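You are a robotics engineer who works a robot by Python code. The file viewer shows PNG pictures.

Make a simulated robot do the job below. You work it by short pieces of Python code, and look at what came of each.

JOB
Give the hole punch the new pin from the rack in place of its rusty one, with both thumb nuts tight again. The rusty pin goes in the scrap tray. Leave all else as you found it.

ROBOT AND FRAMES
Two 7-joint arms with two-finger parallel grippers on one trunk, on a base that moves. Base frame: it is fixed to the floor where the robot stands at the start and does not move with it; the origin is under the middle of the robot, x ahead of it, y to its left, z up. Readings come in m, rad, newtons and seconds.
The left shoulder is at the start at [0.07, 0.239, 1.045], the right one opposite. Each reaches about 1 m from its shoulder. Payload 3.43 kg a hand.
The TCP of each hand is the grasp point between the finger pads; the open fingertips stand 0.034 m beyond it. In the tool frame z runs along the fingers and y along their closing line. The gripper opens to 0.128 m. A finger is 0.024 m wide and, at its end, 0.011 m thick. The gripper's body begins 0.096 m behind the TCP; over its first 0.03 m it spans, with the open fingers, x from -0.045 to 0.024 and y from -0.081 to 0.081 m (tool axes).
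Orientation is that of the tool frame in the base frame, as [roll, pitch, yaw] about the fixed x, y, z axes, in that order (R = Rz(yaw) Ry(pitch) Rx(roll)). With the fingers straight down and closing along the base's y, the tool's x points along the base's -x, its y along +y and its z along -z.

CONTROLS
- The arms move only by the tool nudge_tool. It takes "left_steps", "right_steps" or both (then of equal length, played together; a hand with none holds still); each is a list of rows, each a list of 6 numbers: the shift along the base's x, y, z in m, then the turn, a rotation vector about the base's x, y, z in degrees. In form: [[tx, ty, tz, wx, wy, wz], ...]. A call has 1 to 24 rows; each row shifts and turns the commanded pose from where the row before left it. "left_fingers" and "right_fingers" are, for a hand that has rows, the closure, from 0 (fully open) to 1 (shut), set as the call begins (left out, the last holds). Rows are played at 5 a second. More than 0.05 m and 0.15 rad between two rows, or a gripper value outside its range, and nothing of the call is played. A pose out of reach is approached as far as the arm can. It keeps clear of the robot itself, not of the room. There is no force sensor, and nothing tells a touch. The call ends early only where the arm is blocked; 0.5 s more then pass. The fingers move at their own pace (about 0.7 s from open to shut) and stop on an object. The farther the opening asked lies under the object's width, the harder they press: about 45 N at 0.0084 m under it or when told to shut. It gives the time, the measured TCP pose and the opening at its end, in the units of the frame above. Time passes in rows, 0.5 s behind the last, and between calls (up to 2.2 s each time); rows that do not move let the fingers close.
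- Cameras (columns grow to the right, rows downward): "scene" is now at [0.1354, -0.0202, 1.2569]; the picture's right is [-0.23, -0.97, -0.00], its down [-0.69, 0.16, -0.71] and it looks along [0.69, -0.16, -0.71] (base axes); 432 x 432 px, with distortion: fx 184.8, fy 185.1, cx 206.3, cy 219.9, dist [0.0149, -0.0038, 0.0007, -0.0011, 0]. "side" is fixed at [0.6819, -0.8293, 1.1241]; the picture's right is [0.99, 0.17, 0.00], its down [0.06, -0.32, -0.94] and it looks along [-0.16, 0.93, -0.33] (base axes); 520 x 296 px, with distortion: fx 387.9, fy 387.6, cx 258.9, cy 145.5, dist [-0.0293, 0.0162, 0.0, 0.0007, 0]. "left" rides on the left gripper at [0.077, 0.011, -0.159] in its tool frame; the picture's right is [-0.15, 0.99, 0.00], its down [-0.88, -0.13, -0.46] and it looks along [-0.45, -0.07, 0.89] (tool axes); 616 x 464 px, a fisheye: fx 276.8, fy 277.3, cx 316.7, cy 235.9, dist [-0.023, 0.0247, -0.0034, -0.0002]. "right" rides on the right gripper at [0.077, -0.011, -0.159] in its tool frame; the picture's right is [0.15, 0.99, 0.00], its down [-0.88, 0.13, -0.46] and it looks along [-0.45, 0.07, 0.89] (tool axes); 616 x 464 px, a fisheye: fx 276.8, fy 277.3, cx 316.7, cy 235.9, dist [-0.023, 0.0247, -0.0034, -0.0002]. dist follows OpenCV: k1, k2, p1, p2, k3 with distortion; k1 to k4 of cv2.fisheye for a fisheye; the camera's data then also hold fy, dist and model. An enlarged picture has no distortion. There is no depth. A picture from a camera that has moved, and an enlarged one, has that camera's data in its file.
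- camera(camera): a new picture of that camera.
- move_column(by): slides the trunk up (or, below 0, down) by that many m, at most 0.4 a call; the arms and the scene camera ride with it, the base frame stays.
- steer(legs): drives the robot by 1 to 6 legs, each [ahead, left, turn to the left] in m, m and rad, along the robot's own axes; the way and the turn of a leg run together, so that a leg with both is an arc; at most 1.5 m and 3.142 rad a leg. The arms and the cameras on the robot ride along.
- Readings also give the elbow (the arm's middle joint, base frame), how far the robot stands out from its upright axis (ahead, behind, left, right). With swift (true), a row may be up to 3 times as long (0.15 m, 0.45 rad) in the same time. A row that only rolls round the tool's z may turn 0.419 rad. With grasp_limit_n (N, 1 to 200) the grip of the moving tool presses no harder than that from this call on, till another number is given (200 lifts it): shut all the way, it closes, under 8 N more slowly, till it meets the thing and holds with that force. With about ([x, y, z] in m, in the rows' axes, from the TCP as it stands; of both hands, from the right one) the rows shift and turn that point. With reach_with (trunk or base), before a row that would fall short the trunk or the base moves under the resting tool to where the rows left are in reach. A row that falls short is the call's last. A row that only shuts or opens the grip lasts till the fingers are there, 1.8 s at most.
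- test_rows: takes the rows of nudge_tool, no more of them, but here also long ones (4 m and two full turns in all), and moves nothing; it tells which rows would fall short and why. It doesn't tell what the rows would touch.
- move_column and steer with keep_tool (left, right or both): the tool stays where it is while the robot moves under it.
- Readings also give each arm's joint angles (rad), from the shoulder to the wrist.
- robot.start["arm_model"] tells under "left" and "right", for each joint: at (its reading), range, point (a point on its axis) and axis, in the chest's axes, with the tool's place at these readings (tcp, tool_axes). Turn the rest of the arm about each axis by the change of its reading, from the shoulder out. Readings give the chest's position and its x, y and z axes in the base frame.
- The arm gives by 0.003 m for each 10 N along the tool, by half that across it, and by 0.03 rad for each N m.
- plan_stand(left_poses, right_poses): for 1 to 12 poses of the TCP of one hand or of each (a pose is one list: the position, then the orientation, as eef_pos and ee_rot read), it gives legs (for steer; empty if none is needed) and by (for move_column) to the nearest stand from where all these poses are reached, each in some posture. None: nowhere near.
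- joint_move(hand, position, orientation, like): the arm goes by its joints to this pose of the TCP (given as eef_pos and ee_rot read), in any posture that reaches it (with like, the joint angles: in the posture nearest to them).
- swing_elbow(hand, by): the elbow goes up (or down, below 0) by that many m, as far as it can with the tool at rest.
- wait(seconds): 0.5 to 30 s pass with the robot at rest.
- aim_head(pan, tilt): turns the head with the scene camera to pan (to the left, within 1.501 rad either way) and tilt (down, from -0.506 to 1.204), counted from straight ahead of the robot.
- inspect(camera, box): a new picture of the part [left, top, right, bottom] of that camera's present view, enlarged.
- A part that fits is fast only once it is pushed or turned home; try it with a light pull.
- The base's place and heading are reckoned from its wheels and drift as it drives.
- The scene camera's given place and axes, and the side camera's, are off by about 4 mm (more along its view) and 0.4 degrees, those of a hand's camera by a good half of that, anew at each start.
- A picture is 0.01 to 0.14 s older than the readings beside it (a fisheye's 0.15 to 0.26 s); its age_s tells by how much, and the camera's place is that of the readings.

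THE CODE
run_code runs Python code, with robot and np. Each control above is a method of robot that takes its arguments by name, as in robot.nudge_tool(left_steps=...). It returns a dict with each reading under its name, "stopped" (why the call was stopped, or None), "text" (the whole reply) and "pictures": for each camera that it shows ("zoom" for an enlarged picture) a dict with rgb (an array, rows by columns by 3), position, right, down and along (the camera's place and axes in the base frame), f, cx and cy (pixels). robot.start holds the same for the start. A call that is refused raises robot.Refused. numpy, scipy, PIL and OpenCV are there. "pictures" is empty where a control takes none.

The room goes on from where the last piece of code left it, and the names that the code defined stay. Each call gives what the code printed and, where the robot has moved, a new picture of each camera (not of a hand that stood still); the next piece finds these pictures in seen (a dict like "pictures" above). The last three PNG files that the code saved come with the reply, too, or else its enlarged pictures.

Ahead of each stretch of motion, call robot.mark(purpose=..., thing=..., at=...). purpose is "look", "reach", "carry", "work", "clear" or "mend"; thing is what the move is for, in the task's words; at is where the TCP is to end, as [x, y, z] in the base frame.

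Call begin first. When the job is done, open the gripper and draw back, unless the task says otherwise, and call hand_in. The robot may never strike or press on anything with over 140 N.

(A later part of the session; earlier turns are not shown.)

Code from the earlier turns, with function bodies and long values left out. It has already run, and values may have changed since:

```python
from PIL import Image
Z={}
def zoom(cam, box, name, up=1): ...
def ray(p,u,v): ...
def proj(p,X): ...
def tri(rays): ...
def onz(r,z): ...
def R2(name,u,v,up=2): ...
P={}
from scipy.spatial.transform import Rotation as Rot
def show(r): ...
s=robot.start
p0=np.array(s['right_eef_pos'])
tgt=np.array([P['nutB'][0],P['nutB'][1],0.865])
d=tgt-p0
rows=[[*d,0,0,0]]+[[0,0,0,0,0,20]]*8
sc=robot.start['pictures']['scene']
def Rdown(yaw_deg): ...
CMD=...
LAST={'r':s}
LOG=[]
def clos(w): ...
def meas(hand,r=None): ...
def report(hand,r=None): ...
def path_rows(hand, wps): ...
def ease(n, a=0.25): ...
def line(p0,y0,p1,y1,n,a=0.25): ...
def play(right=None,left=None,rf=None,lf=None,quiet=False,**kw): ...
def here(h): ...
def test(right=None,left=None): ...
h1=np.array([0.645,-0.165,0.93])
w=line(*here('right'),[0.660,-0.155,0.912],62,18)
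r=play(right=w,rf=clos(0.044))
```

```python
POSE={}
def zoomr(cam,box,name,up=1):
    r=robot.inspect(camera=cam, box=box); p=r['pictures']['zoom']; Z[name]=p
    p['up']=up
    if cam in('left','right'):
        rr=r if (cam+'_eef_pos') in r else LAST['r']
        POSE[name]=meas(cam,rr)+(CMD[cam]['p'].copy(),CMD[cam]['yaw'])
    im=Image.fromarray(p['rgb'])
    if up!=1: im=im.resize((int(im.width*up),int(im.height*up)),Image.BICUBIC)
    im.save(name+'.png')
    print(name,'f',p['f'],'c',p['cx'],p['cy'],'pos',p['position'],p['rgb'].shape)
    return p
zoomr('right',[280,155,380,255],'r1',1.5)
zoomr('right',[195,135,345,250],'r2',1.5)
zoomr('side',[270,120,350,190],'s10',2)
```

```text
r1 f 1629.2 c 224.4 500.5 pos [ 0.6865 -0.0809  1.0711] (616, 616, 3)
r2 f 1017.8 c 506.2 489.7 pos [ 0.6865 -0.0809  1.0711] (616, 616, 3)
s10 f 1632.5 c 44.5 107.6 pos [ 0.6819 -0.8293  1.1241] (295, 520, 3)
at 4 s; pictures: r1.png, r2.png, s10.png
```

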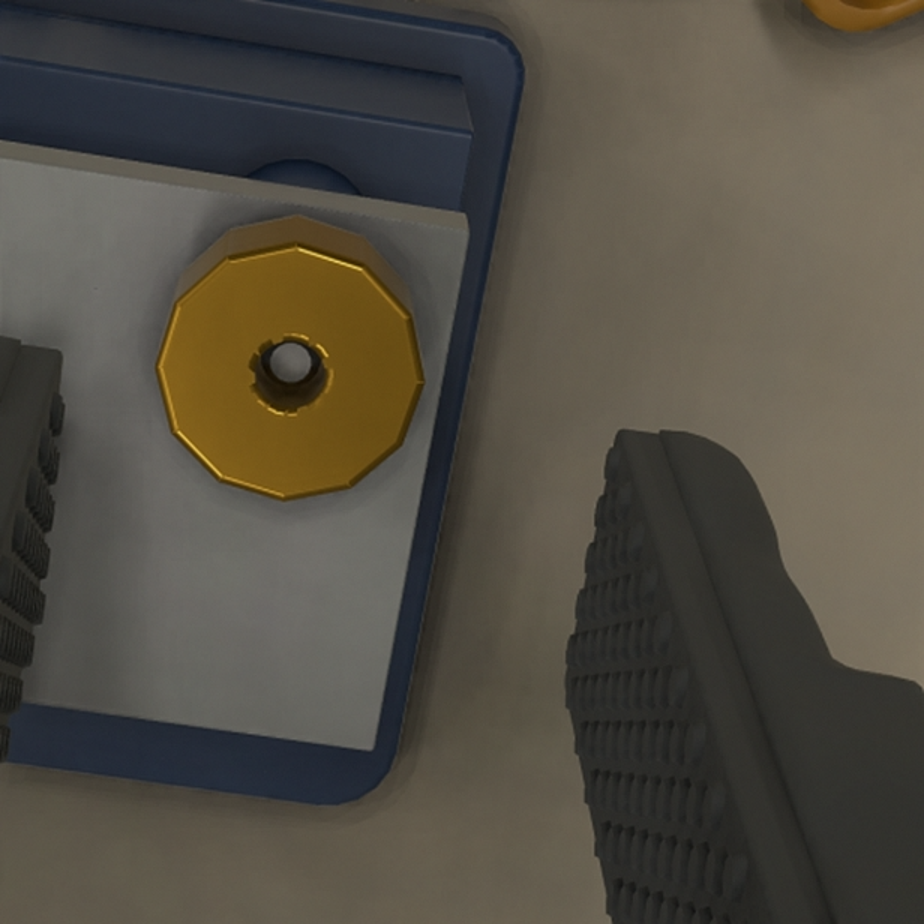

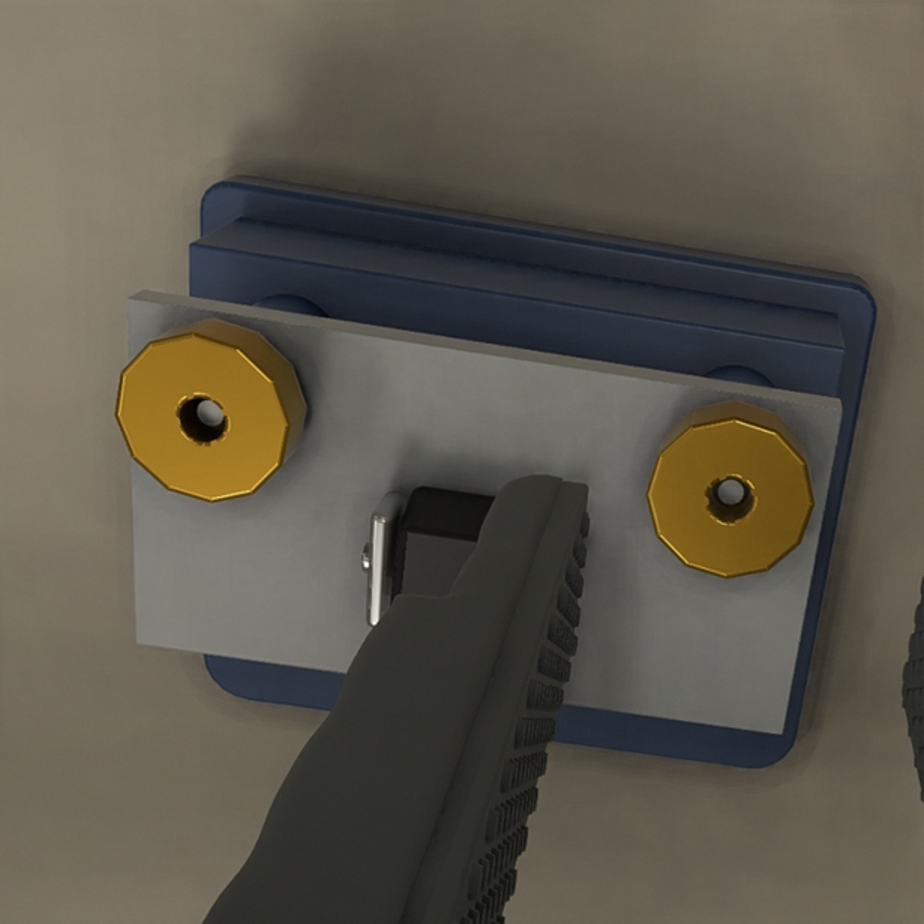

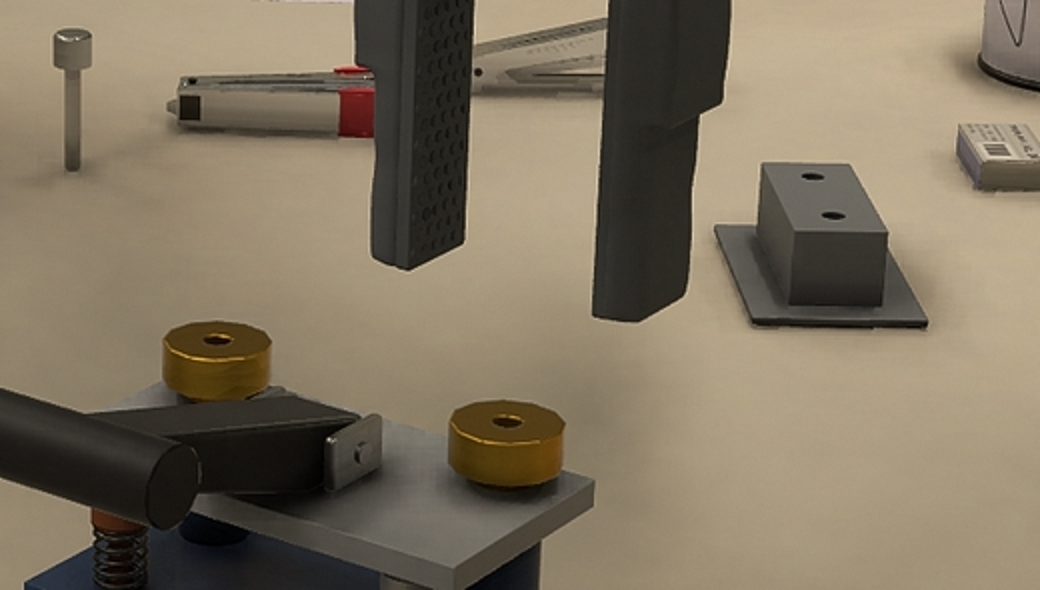

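```python
def RR(name,u,v): return R2(name,u,v,Z[name].get('up',2))
vB=[(297,247),(364,267),(410,318),(423,381),(402,444),(350,487),(285,499),(220,480),(175,431),(159,367),(177,305),(229,260)]
vA=[(195,333),(239,347),(274,382),(289,425),(282,467),(254,495),(212,501),(167,486),(132,452),(117,409),(125,368),(153,340)]
def nutfit(name,vs,z):
    X=np.array([onz(RR(name,*v),z) for v in vs]);c=X.mean(0)
    a=np.arctan2(X[:,1]-c[1],X[:,0]-c[0]);ang=np.degrees(np.angle(np.exp(12j*a).mean()))/12
    return c,np.linalg.norm(X-c,axis=1).mean(),ang
print(nutfit('r1',vB,0.843),nutfit('r2',vA,0.843))
print(np.linalg.norm(nutfit('r1',vB,0.843)[0]-nutfit('r2',vA,0.843)[0]))
for uv in [(128,299),(841,409),(783,734),(137,643)]: print(onz(RR('r2',*uv),0.828))
# fingertips in tool frame
p,M=POSE['r1'][:2]
for nm,uv in [('r1',(62,350)),('r1',(619,430)),('r2',(587,485))]:
    o,d=RR(nm,*uv); o=M.T@(o-p); d=M.T@d
    print(onz((o,d),0.034))
print(M.T@(Z['r1']['position']-p))
```

```text
(array([ 0.657 , -0.1519,  0.843 ]), np.float64(0.012881040985321291), np.float64(6.951506116978403)) (array([ 0.5863, -0.1125,  0.843 ]), np.float64(0.012992372309059553), np.float64(5.345983894817279))
0.08095249628728488
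[ 0.578  -0.0939  0.828 ]
[ 0.6771 -0.1482  0.828 ]
[ 0.6487 -0.2007  0.828 ]
[ 0.5492 -0.1458  0.828 ]
[ 0.0121 -0.0246  0.034 ]
[0.0119 0.0221 0.034 ]
[ 0.012  -0.0247  0.034 ]
[ 0.0772 -0.0118 -0.1598]
at 4 s; pictures: none, as the robot has not moved
```

```python
w=line(*here('right'),[0.658,-0.153,0.892],-98,12)
print(np.abs(path_rows('right',w)).max(0))
try:
    r=play(right=w,rf=clos(0.036))
except robot.Refused as e:
    print('refused',e)
    r=play(right=w,rf=clos(0.036),swift=True)
zoomr('right',[270,160,370,260],'r3',1.5)
zoomr('right',[285,140,465,290],'r4',1.5)
zoomr('side',[270,130,350,190],'s11',2)
```

```text
[ 0.0002  0.0002  0.002   0.      0.     16.1616]
refused row 3 steps farther than a row can; nothing moved
t=8.2 right p=[ 0.6579 -0.1523  0.8934] cmd=[ 0.658 -0.153  0.892] yaw=-98.0 dp(mm)=[-0.1  0.7  1.4] dr(deg)=[0.31 0.16 0.14] open=0.0358 q=[1.742, 0.522, -1.607, 1.555, -1.424, 1.616, 2.742] stopped=None
r3 f 1641.4 c 287.0 469.2 pos [ 0.6572 -0.2292  1.0513] (616, 616, 3)
r4 f 824.3 c 99.1 383.8 pos [ 0.6572 -0.2292  1.0513] (616, 616, 3)
s11 f 1904.9 c 8.6 76.3 pos [ 0.6819 -0.8293  1.1241] (295, 520, 3)
at 8 s; pictures: scene, right, side, r3.png, r4.png, s11.png
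```

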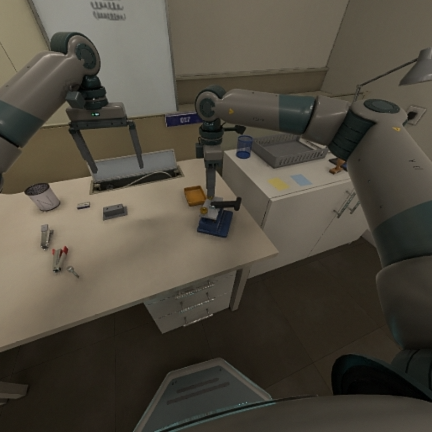

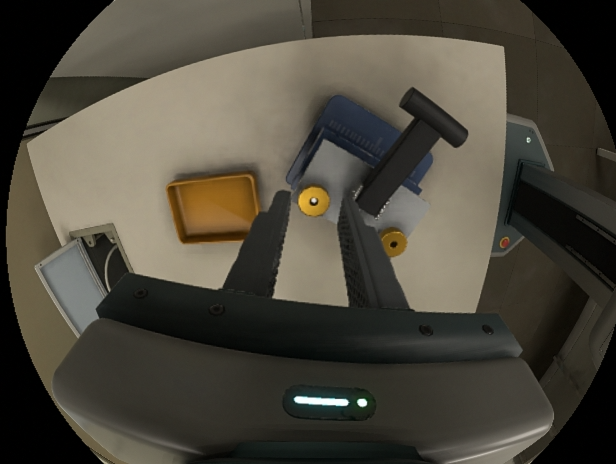

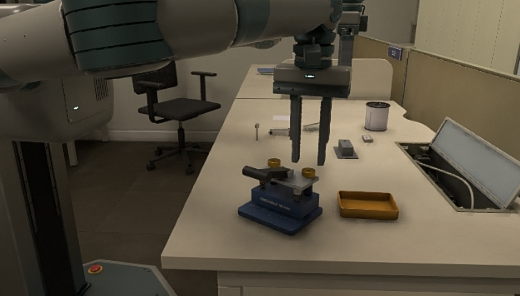

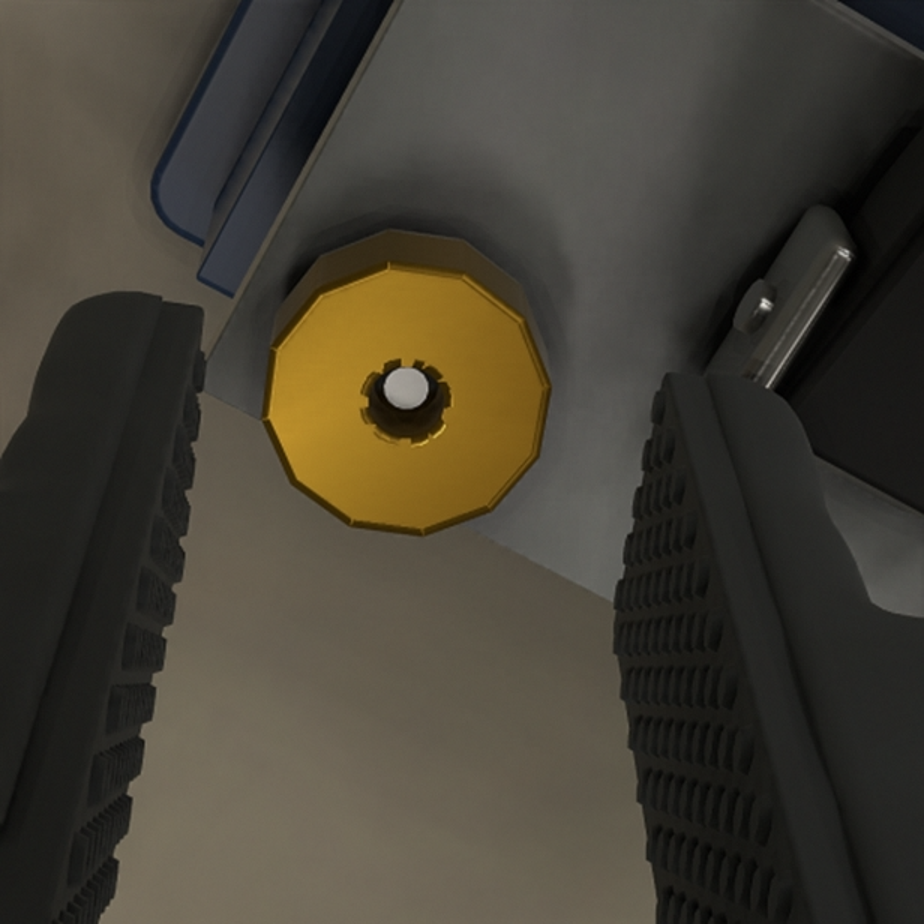

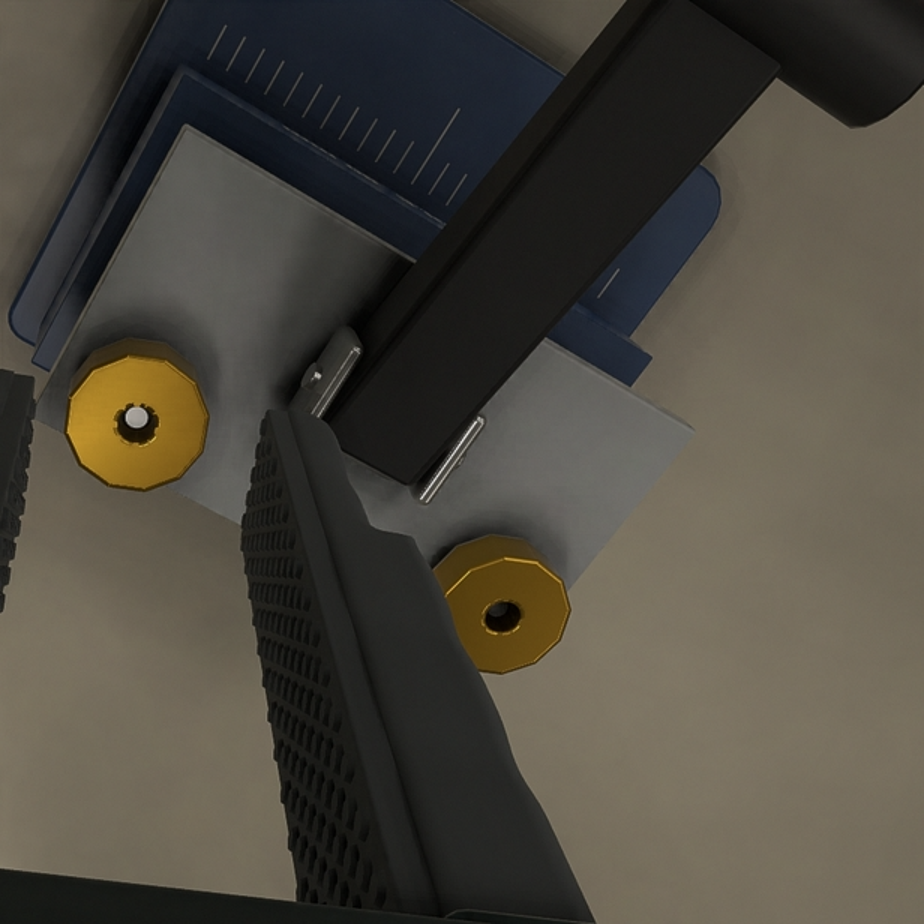

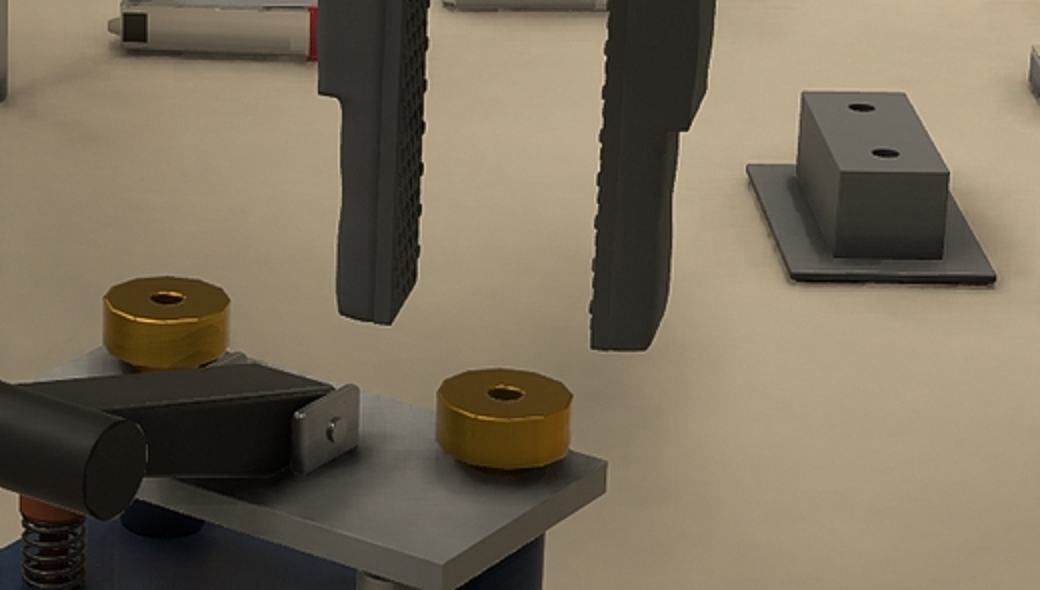

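```python
from scipy.optimize import least_squares
vB3=[(389,264),(466,274),(523,320),(549,387),(538,456),(490,511),(421,534),(352,524),(294,484),(265,419),(273,350),(318,292)]
print(nutfit('r3',vB3,0.843))
def cen(name,vs,z=0.843):
    c=nutfit(name,vs,z)[0]; uv=proj(Z[name],c)[0]; up=Z[name]['up']; return tuple((uv+0.5)*up-0.5)
OBS=[('nutB','r1',cen('r1',vB)),('nutA','r2',cen('r2',vA)),('nutB','r3',cen('r3',vB3)),('nutA','r4',(503,616)),
('pbA','r2',(128,299)),('pbB','r2',(841,409)),('pfB','r2',(783,734)),('pfA','r2',(137,643)),
('pfB','r4',(186,127)),('pfA','r4',(694,431)),('pbB','r3',(199,392)),('pfB','r1',(374,750)),('pbB','r1',(468,228)),
('kbB','r1',(471,133)),('kbB','r3',(197,278)) ]
OBS=OBS[:-2]
TIPS=[('r1',(62,350),(619,430),0.0442),('r3',(203,308),(668,374),0.0358)]
def corr(name,x):
    p=dict(Z[name]); A=np.stack([p['right'],p['down'],p['along']],1)
    A2=A@Rot.from_rotvec(x[3:6]).as_matrix()
    p['position']=np.array(p['position'])+A@x[:3]; p['right'],p['down'],p['along']=A2.T
    return p
def px(p,X): return (proj(p,X)[0]+0.5)*p['up']-0.5
def ba(OBS,TIPS,init,verbose=True):
    names=sorted({o[0] for o in OBS})
    def f(x):
        pts={n:x[8+3*i:11+3*i] for i,n in enumerate(names)}
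        res=list(x[:3]/0.0025)+list(x[3:6]/0.004)+[(x[6]-0.012)/0.0007,(x[7]-0.001)/0.001]
        for n,im,uv in OBS:
            p=corr(im,x); sc=p['f']*p['up']/0.22
            res+=list((px(p,pts[n])-uv)/sc/0.0004)
        for im,a,b,op in TIPS:
            p=corr(im,x);pp,M=POSE[im][:2]; sc=p['f']*p['up']/0.2
            res+=list((px(p,pp+M@np.array([x[6],-op/2-x[7],0.034]))-a)/sc/0.0003)
            res+=list((px(p,pp+M@np.array([x[6],op/2+x[7],0.034]))-b)/sc/0.0003)
        if 'nutA' in pts and 'nutB' in pts: res.append((np.linalg.norm(pts['nutA']-pts['nutB'])-0.08)/0.0003)
        return np.array(res)
    x0=np.concatenate([np.zeros(6),[0.012,0.001]]+[init.get(n,np.array([0.62,-0.14,0.83])) for n in names])
    so=least_squares(f,x0,x_scale=0.001)
    x=so.x; pts={n:x[8+3*i:11+3*i] for i,n in enumerate(names)}
    if verbose:
        print('cam',x[:3]*1000,np.degrees(x[3:6]),x[6:8]); print(np.round(so.fun,1))
        for n in names: print(n,pts[n])
    return x[:6],pts
XR,PT=ba(OBS,TIPS,{})
```

```text
(array([ 0.658, -0.151,  0.843]), np.float64(0.01290116832952277), np.float64(7.075814017073941))
cam [-0.4717 -0.3141  0.8665] [-0.0309  0.1945  0.0134] [0.0115 0.0012]
[-0.2 -0.1  0.3 -0.1  0.8  0.1 -0.8  0.2 -0.1 -0.2  0.2  0.4  0.4  0.1
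 -0.5  0.2 -0.  -0.  -0.2 -0.1  0.1  0.   0.6 -0.3  0.2  0.   0.5  0.2
 -0.5 -0.1  0.2 -0.1 -0.3  0.2  3.1  2.8  3.1  2.3 -3.4 -2.6 -3.3 -2.8
  0.4]
nutA [ 0.5873 -0.1129  0.8438]
nutB [ 0.6575 -0.1515  0.8441]
pbA [ 5.7993  0.5595 12.613 ]
pbB [ 0.6775 -0.1475  0.8306]
pfA [ 0.5513 -0.1455  0.8296]
pfB [ 0.6496 -0.1997  0.83  ]
at 8 s; pictures: none, as the robot has not moved
```

```python
def camtool(p,pos,M):
    A=np.stack([p['right'],p['down'],p['along']],1)
    return M.T@(np.array(p['position'])-pos), (M.T@A).T
print(camtool(s['pictures']['right'],*meas('right',s)))
print(camtool(Z['r1'],*POSE['r1'][:2]))
print(camtool(Z['r3'],*POSE['r3'][:2]))
print(camtool(seen['right'],*POSE['r3'][:2]))
print(LAST['r']['pictures'].keys())
r=robot.camera(camera='right'); print(r.keys(), r['text']); print(camtool(r['pictures']['right'],*POSE['r3'][:2]))
print(camtool(s['pictures']['left'],*meas('left',s)))
```

```text
(array([ 0.0773, -0.0118, -0.1582]), array([[ 0.1476,  0.9891, -0.0015],
       [-0.8798,  0.1307, -0.4571],
       [-0.4518,  0.0688,  0.8894]]))
(array([ 0.0772, -0.0118, -0.1598]), array([[ 0.1457,  0.9893, -0.0021],
       [-0.8801,  0.1287, -0.4572],
       [-0.4521,  0.0685,  0.8894]]))
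(array([ 0.0755, -0.0093, -0.1583]), array([[ 0.1449,  0.9895, -0.0008],
       [-0.8799,  0.1284, -0.4574],
       [-0.4526,  0.067 ,  0.8893]]))
(array([ 0.0755, -0.0093, -0.1583]), array([[ 0.1449,  0.9895, -0.0008],
       [-0.8799,  0.1284, -0.4574],
       [-0.4526,  0.067 ,  0.8893]]))
dict_keys([])
dict_keys(['stopped', 'text', 'taken', 'pictures']) taken
(array([ 0.0755, -0.0093, -0.1583]), array([[ 0.1449,  0.9895, -0.0008],
       [-0.8799,  0.1284, -0.4574],
       [-0.4526,  0.067 ,  0.8893]]))
(array([ 0.0761,  0.0127, -0.1612]), array([[-0.147 ,  0.9891, -0.0008],
       [-0.8803, -0.1312, -0.456 ],
       [-0.4512, -0.0663,  0.8899]]))
at 8 s; pictures: none, as the robot has not moved
```

```python
for n in ['r1','r3']:
    print(camtool(Z[n],POSE[n][2],Rdown(POSE[n][3]).as_matrix()))
def mount(hand):
    sg=1 if hand=='right' else -1
    A=np.array([[0.1462*sg,0.9892,-0.0013],[-0.8800,0.1296*sg,-0.4570],[-0.4520,0.0676*sg,0.8895]]).T
    U,_,V=np.linalg.svd(A);A=U@V
    return np.array([0.0767,-0.0113*sg,-0.159]),A
def view(name,hand,xc,dp=np.zeros(6)):
    # camera from commanded tool pose (+dp) and mount (+xc)
    p=dict(Z[name]); pos=POSE[name][2]+dp[:3]; M=Rot.from_rotvec(dp[3:]).as_matrix()@Rdown(POSE[name][3]).as_matrix()
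    t,A=mount(hand); t=t+A@xc[:3]; A=A@Rot.from_rotvec(xc[3:6]).as_matrix()
    p['position']=pos+M@t; p['right'],p['down'],p['along']=(M@A).T
    return p,pos,M
def ba2(hand,OBS,TIPS,init={},verbose=True,extra=None,prior=None):
    names=sorted({o[0] for o in OBS})
    key=lambda im:tuple(np.round(POSE[im][2],5))+(POSE[im][3],)
    ims=sorted({o[1] for o in OBS}|{t[0] for t in TIPS}); keys=sorted({key(i) for i in ims})
    n0=8+3*len(names)
    def f(x):
        pts={n:x[8+3*i:11+3*i] for i,n in enumerate(names)}
        dps={k:x[n0+6*i:n0+6*i+6] for i,k in enumerate(keys)}
        res=list(x[:3]/0.0025)+list(x[3:6]/0.004)+[(x[6]-0.012)/0.0005,(x[7]-0.001)/0.001]
        for n,im,uv in OBS:
            p,_,_=view(im,hand,x,dps[key(im)]); sc=p['f']*p['up']/0.22
            res+=list((px(p,pts[n])-uv)/sc/0.0002)
        for im,a,b,op in TIPS:
            p,pp,M=view(im,hand,x,dps[key(im)]); sc=p['f']*p['up']/0.2
            res+=list((px(p,pp+M@np.array([x[6],-op/2-x[7],0.034]))-a)/sc/0.0002)
            res+=list((px(p,pp+M@np.array([x[6],op/2+x[7],0.034]))-b)/sc/0.0002)
        if 'nutA' in pts and 'nutB' in pts: res+=[(np.linalg.norm(pts['nutA']-pts['nutB'])-0.08)/0.0002,(pts['nutA'][2]-pts['nutB'][2])/0.0002]
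        if extra: res+=extra(pts)
        for k in keys: res+=list(dps[k][:3]/0.0005)+list(dps[k][3:]/0.002)
        return np.array(res)
    x0=np.concatenate([np.zeros(6),[0.012,0.001]]+[init.get(n,np.array([0.62,-0.14,0.83])) for n in names]+[np.zeros(6*len(keys))])
    so=least_squares(f,x0,x_scale=0.001)
    x=so.x; pts={n:x[8+3*i:11+3*i] for i,n in enumerate(names)}
    if verbose:
        print('cam',x[:3]*1000,np.degrees(x[3:6]),x[6:8]); print(np.round(so.fun,1))
        for n in names: print(n,pts[n])
        for i,k in enumerate(keys): print(np.array(k),x[n0+6*i:n0+6*i+3]*1000,np.degrees(x[n0+6*i+3:n0+6*i+6]))
    return x[:6],pts
OBS=[o for o in OBS if o[0]!='pbA']
XR,PT=ba2('right',OBS,TIPS)
```

```text
(array([ 0.0779, -0.0114, -0.1591]), array([[ 0.1427,  0.9898, -0.0034],
       [-0.8796,  0.1252, -0.4592],
       [-0.4541,  0.0685,  0.8884]]))
(array([ 0.0756, -0.0098, -0.1593]), array([[ 0.1473,  0.9891, -0.0036],
       [-0.8773,  0.1289, -0.4623],
       [-0.4568,  0.0713,  0.8868]]))
cam [-0.1151 -0.2474  2.3115] [-0.0145  0.3158  0.0455] [0.0118 0.001 ]
[-0.  -0.1  0.9 -0.1  1.4  0.2 -0.4  0.   0.4 -0.3  0.3  0.3  0.7  0.
 -0.2  0.3 -0.1 -0.3 -0.2  0.1  0.6 -0.3 -0.2 -0.   0.6  0.2 -0.5 -0.1
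 -0.  -0.  -0.5  0.4 -0.8  0.2  0.6 -0.1  0.4 -0.  -0.9 -0.3  0.3 -0.1
 -0.8  0.5  0.9  0.1  0.5 -0.2  0.8 -0.5 -0.9 -0.2 -0.5  0.2]
nutA [ 0.588  -0.1147  0.8424]
nutB [ 0.6582 -0.1531  0.8424]
pbB [ 0.6781 -0.1491  0.8286]
pfA [ 0.5523 -0.1473  0.8285]
pfB [ 0.6502 -0.2013  0.8279]
[  0.658  -0.153   0.892 -98.   ] [-0.391   0.2532  0.4422] [ 0.0162  0.0529 -0.0253]
[ 0.66  -0.155  0.912 62.   ] [ 0.391  -0.2532 -0.4422] [-0.0179 -0.054   0.025 ]
at 8 s; pictures: none, as the robot has not moved
```

```python
NB=np.array([0.6582,-0.1531]); NA=np.array([0.588,-0.1147]); ZG=0.8655
r=play(right=line(*here('right'),[*NB,ZG],-98,5),rf=clos(0.031))
zoomr('side',[285,150,335,190],'s12',2)
r=play(right=[here('right')],rf=1.0)
zoomr('side',[285,150,335,190],'s13',2)
zoomr('right',[270,160,370,260],'r5',1.5)
```

```text
t=9.8 right p=[ 0.6569 -0.1524  0.866 ] cmd=[ 0.6582 -0.1531  0.8655] yaw=-98.0 dp(mm)=[-1.3  0.7  0.5] dr(deg)=[-0.09  0.16  0.02] open=0.0307 q=[1.707, 0.522, -1.625, 1.566, -1.457, 1.588, 2.751] stopped=None
s12 f 2859.4 c -117.1 -33.4 pos [ 0.6819 -0.8293  1.1241] (295, 520, 3)
t=10.3 right p=[ 0.6578 -0.1512  0.8656] cmd=[ 0.6582 -0.1531  0.8655] yaw=-98.0 dp(mm)=[-0.4  1.9  0.1] dr(deg)=[-0.11  0.05  0.02] open=0.0237 q=[1.707, 0.522, -1.623, 1.567, -1.459, 1.587, 2.751] stopped=None
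s13 f 2859.4 c -117.1 -33.4 pos [ 0.6819 -0.8293  1.1241] (295, 520, 3)
r5 f 1641.4 c 287.0 469.2 pos [ 0.659  -0.2282  1.025 ] (616, 616, 3)
at 10 s; pictures: scene, right, side, s12.png, s13.png, r5.png
```

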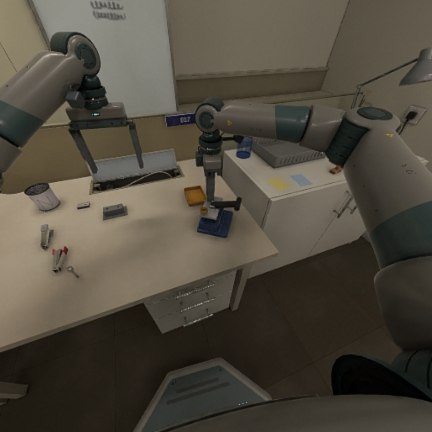

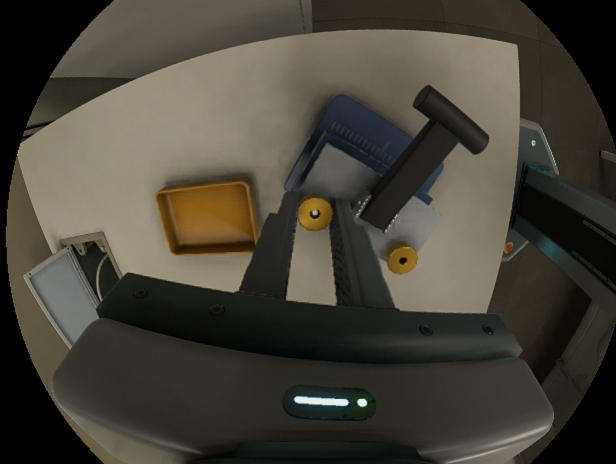

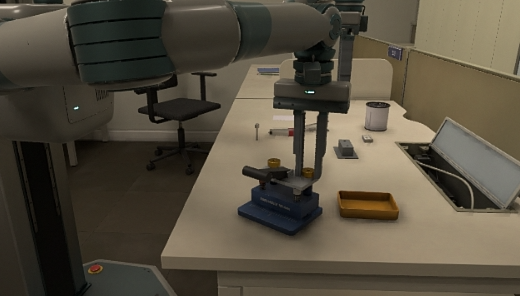

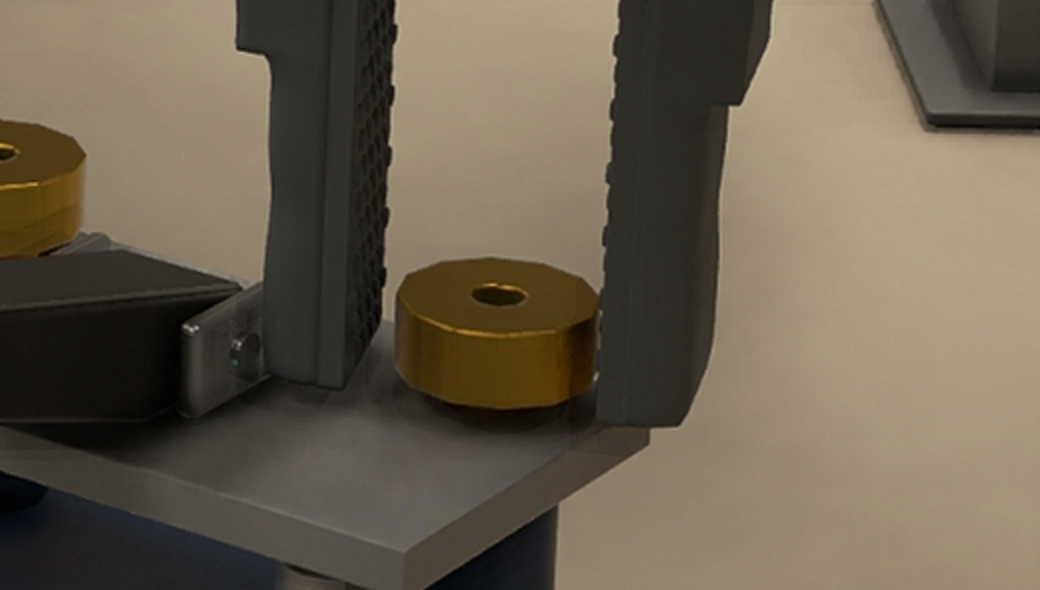

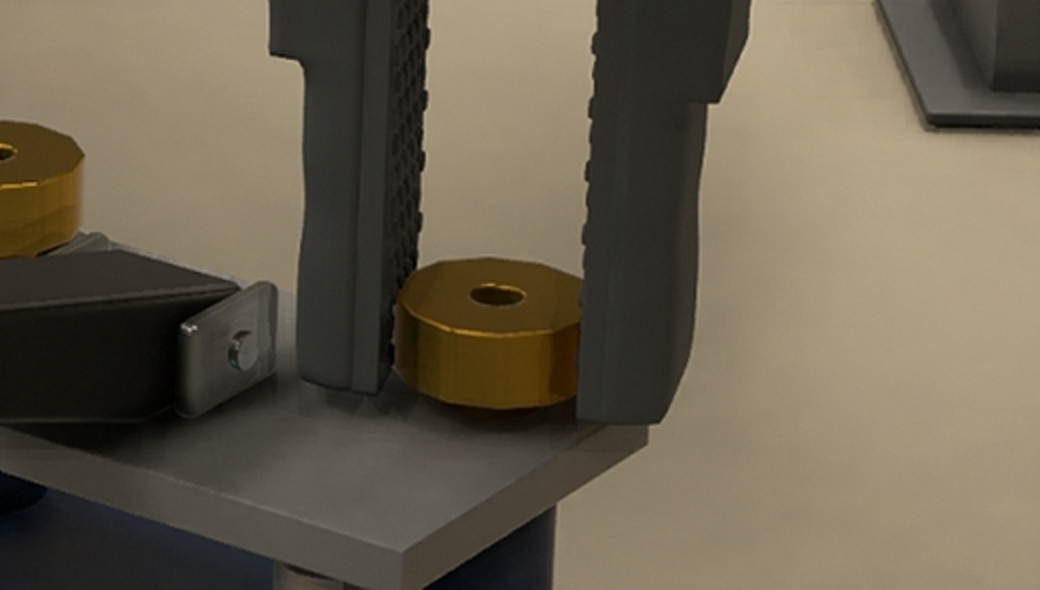

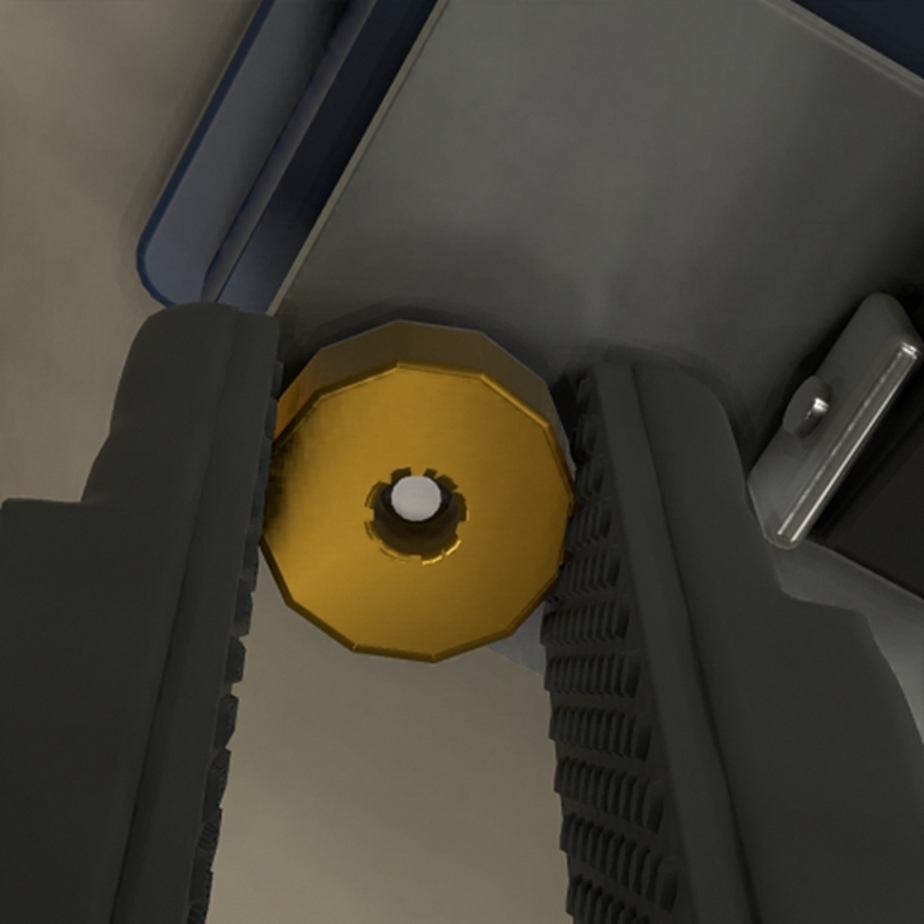

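```python
def tool_ray(name,hand,xc,u,v):
    p,pos,M=view(name,hand,xc); up=p['up']; o,d=ray(p,(u+0.5)/up-0.5,(v+0.5)/up-0.5)
    return M.T@(o-pos),M.T@d
vs=[(399,363),(482,372),(546,423),(574,498),(563,574),(512,634),(435,661),(358,650),(291,604)]
T=np.array([onz(tool_ray('r5','right',XR,*v),ZG-0.8424) for v in vs])
def circ(T):
    A=np.c_[2*T[:,:2],np.ones(len(T))];b=(T[:,:2]**2).sum(1);x=np.linalg.lstsq(A,b,rcond=None)[0];return x[:2],np.sqrt(x[2]+x[:2]@x[:2])
print(circ(T))
robot.mark(purpose='work',thing='far thumb nut',at=[*NB,ZG])
r=play(right=line(*here('right'),[*NB,ZG],-78,4))
zoomr('side',[285,150,335,190],'s14',2)
zoomr('side',[232,155,332,240],'s15',2)
```

```text
(array([ 0.0009, -0.0001]), np.float64(0.012771439374568996))
t=11.6 right p=[ 0.6584 -0.1527  0.8657] cmd=[ 0.6582 -0.1531  0.8655] yaw=-78.0 dp(mm)=[0.2 0.4 0.2] dr(deg)=[-0.18 -0.25 -0.55] open=0.0233 q=[1.698, 0.525, -1.609, 1.571, -1.471, 1.595, 2.417] stopped=None
s14 f 2859.4 c -117.1 -33.4 pos [ 0.6819 -0.8293  1.1241] (295, 520, 3)
s15 f 1344.1 c 179.7 -33.2 pos [ 0.6819 -0.8293  1.1241] (295, 520, 3)
at 12 s; pictures: scene, right, side, s14.png, s15.png
```

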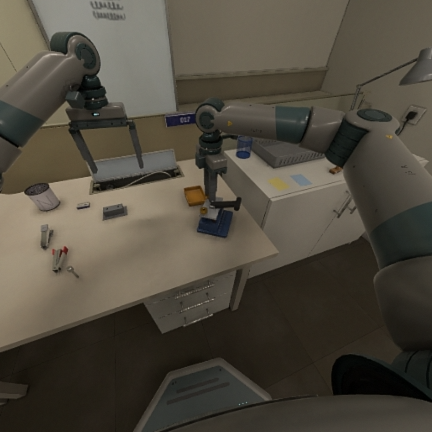

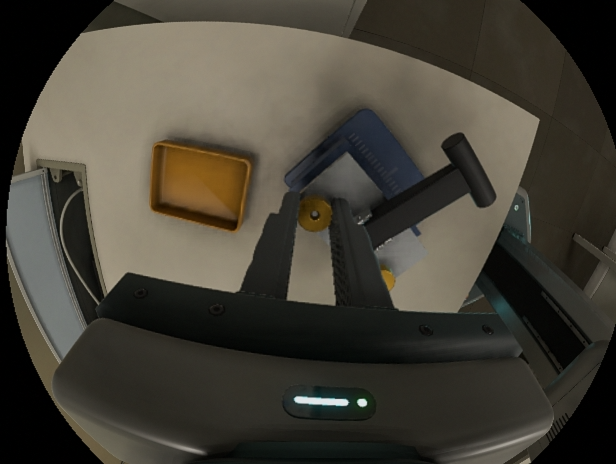

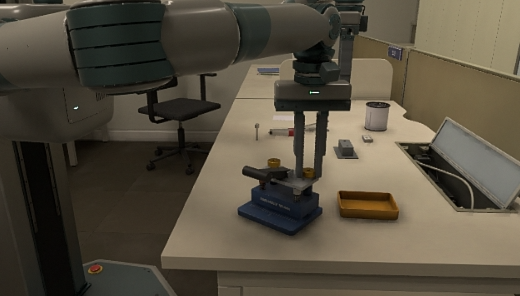

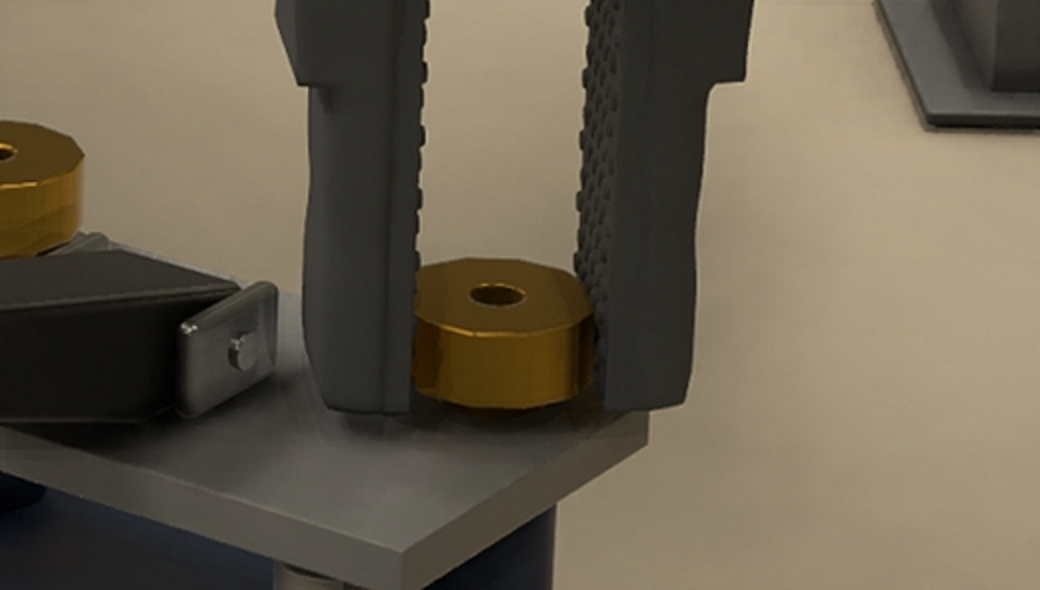

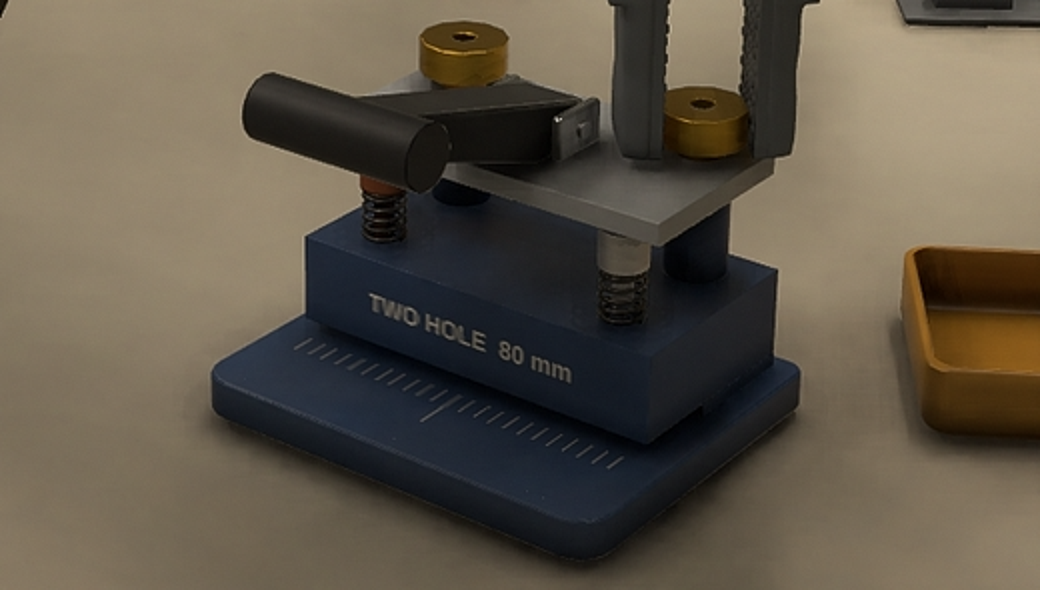

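```python
def screw(hand,cxy,z1,yaw1,e=(0,0),rate=20):
    p0,y0=here(hand); n=int(np.ceil(abs(yaw1-y0)/rate/0.85))
    out=[]
    off=lambda y:(Rdown(y).as_matrix()@np.array([e[0],e[1],0]))[:2]
    c0=p0[:2]+off(y0); cxy=c0 if cxy is None else np.array(cxy)
    for t in ease(n,0.15):
        y=y0+(yaw1-y0)*t; c=c0+(cxy-c0)*t
        out.append((np.array([*(c-off(y)),p0[2]+(z1-p0[2])*t]),y))
    return out
w=screw('right',None,ZG+0.0012,202,e=(0.0005,0))
print(len(w),np.abs(path_rows('right',w)).max(0))
r=play(right=w,swift=True)
zoomr('side',[285,150,335,190],'s16',2)
zoomr('right',[270,160,370,260],'r6',1.5)
```

```text
17 [ 0.0002  0.0002  0.0001  0.      0.     18.4592]
t=15.6 right p=[ 0.6584 -0.1527  0.8665] cmd=[ 0.6588 -0.1534  0.8667] yaw=202.0 dp(mm)=[-0.4  0.7 -0.2] dr(deg)=[ 0.07  0.21 -0.31] open=0.023 q=[1.607, 0.524, -1.478, 1.567, -1.541, 1.679, -2.475] stopped=None
s16 f 2859.4 c -117.1 -33.4 pos [ 0.6819 -0.8293  1.1241] (295, 520, 3)
r6 f 1641.4 c 287.0 469.2 pos [ 0.5926 -0.1917  1.0252] (616, 616, 3)
at 16 s; pictures: scene, right, side, s16.png, r6.png
```

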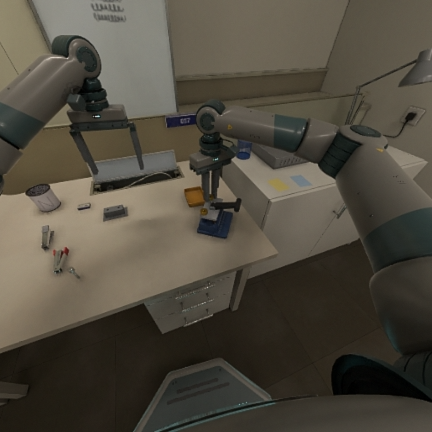

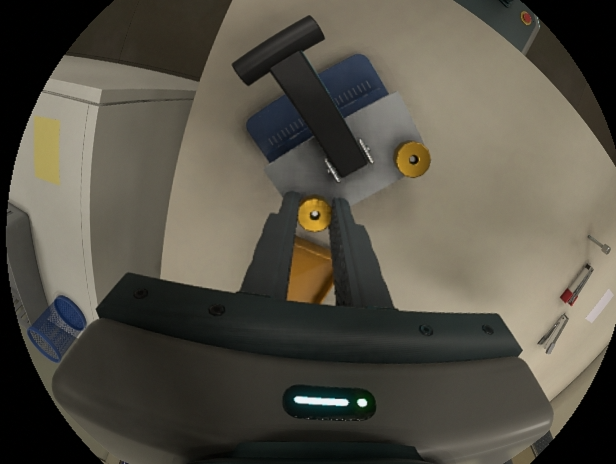

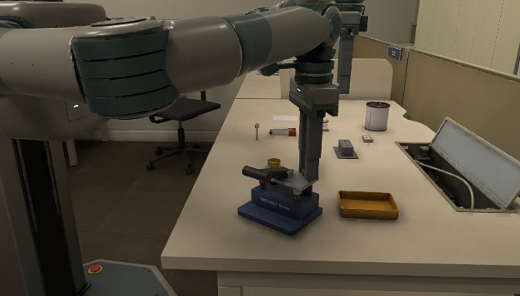

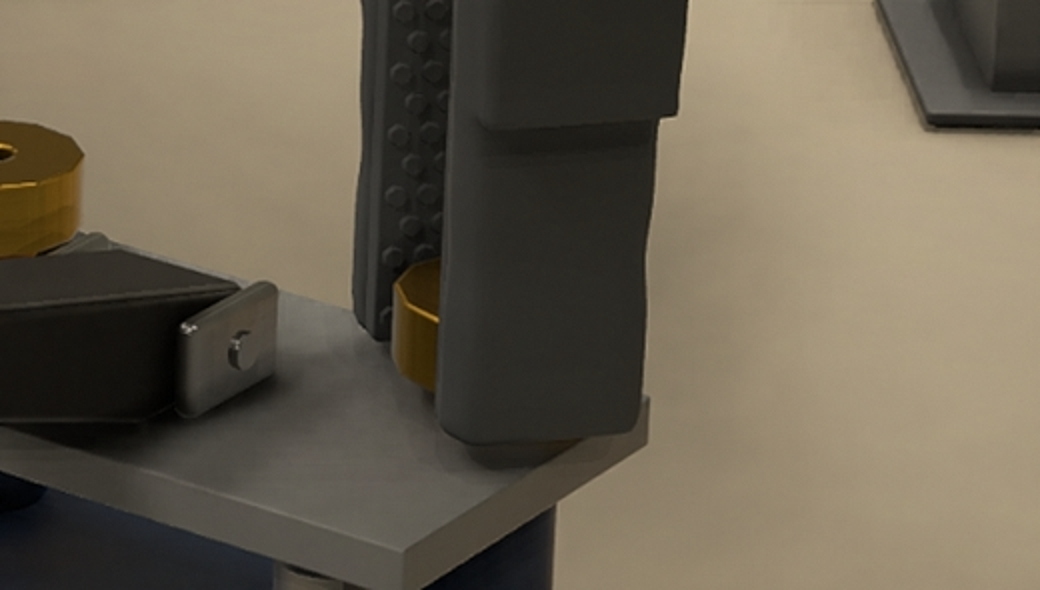

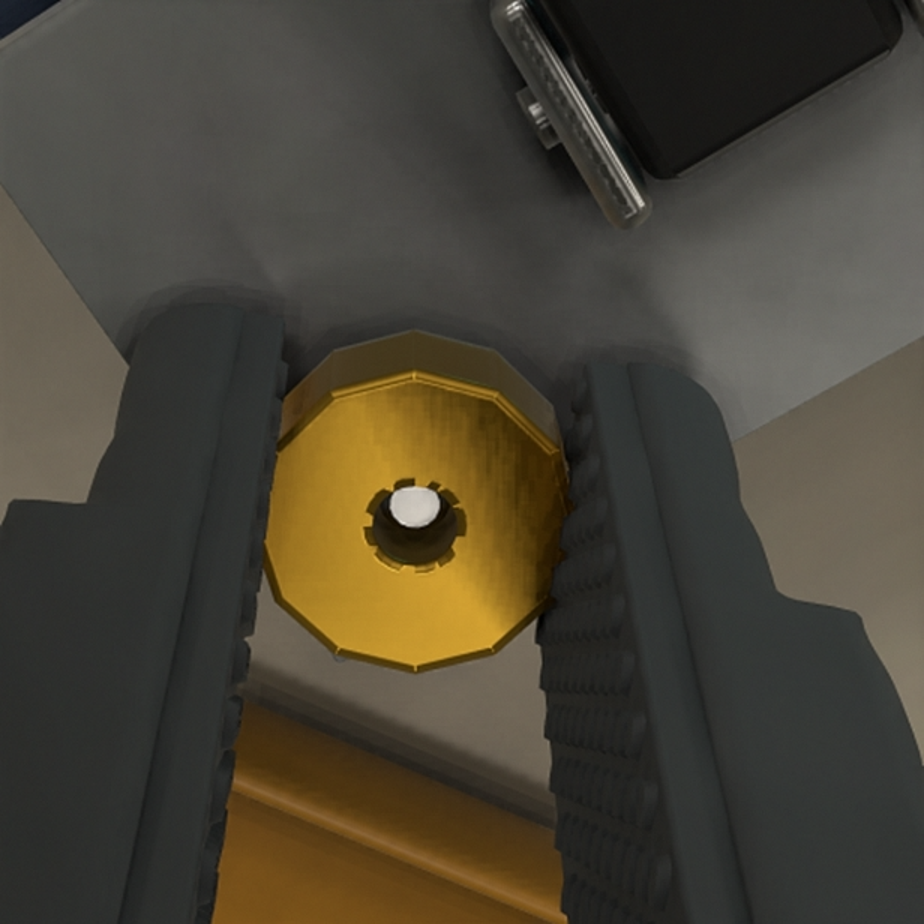

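```python
def crop(name,box,k=4):
    up=Z[name].get('up',2)
    im=Image.fromarray(Z[name]['rgb']).resize((int(Z[name]['rgb'].shape[1]*up),int(Z[name]['rgb'].shape[0]*up)),Image.BICUBIC).crop(box)
    return im.resize((im.width*k,im.height*k),Image.BICUBIC)
def hcat(ims,fn):
    W=sum(i.width for i in ims);H=max(i.height for i in ims);o=Image.new('RGB',(W,H));x=0
    for i in ims:o.paste(i,(x,0));x+=i.width
    o.save(fn)
hcat([crop(n,(370,240,470,420)) for n in ['s12','s13','s16']],'c1.png')
hcat([crop(n,(350,450,480,590)) for n in ['r5','r6']],'c2.png')
zoomr('left',[85,145,135,195],'l1',1.5)
```

```text
l1 f 1553.8 c 1833.2 803.6 pos [0.6477 0.1421 1.1424] (616, 616, 3)
at 16 s; pictures: c1.png, c2.png, l1.png
```

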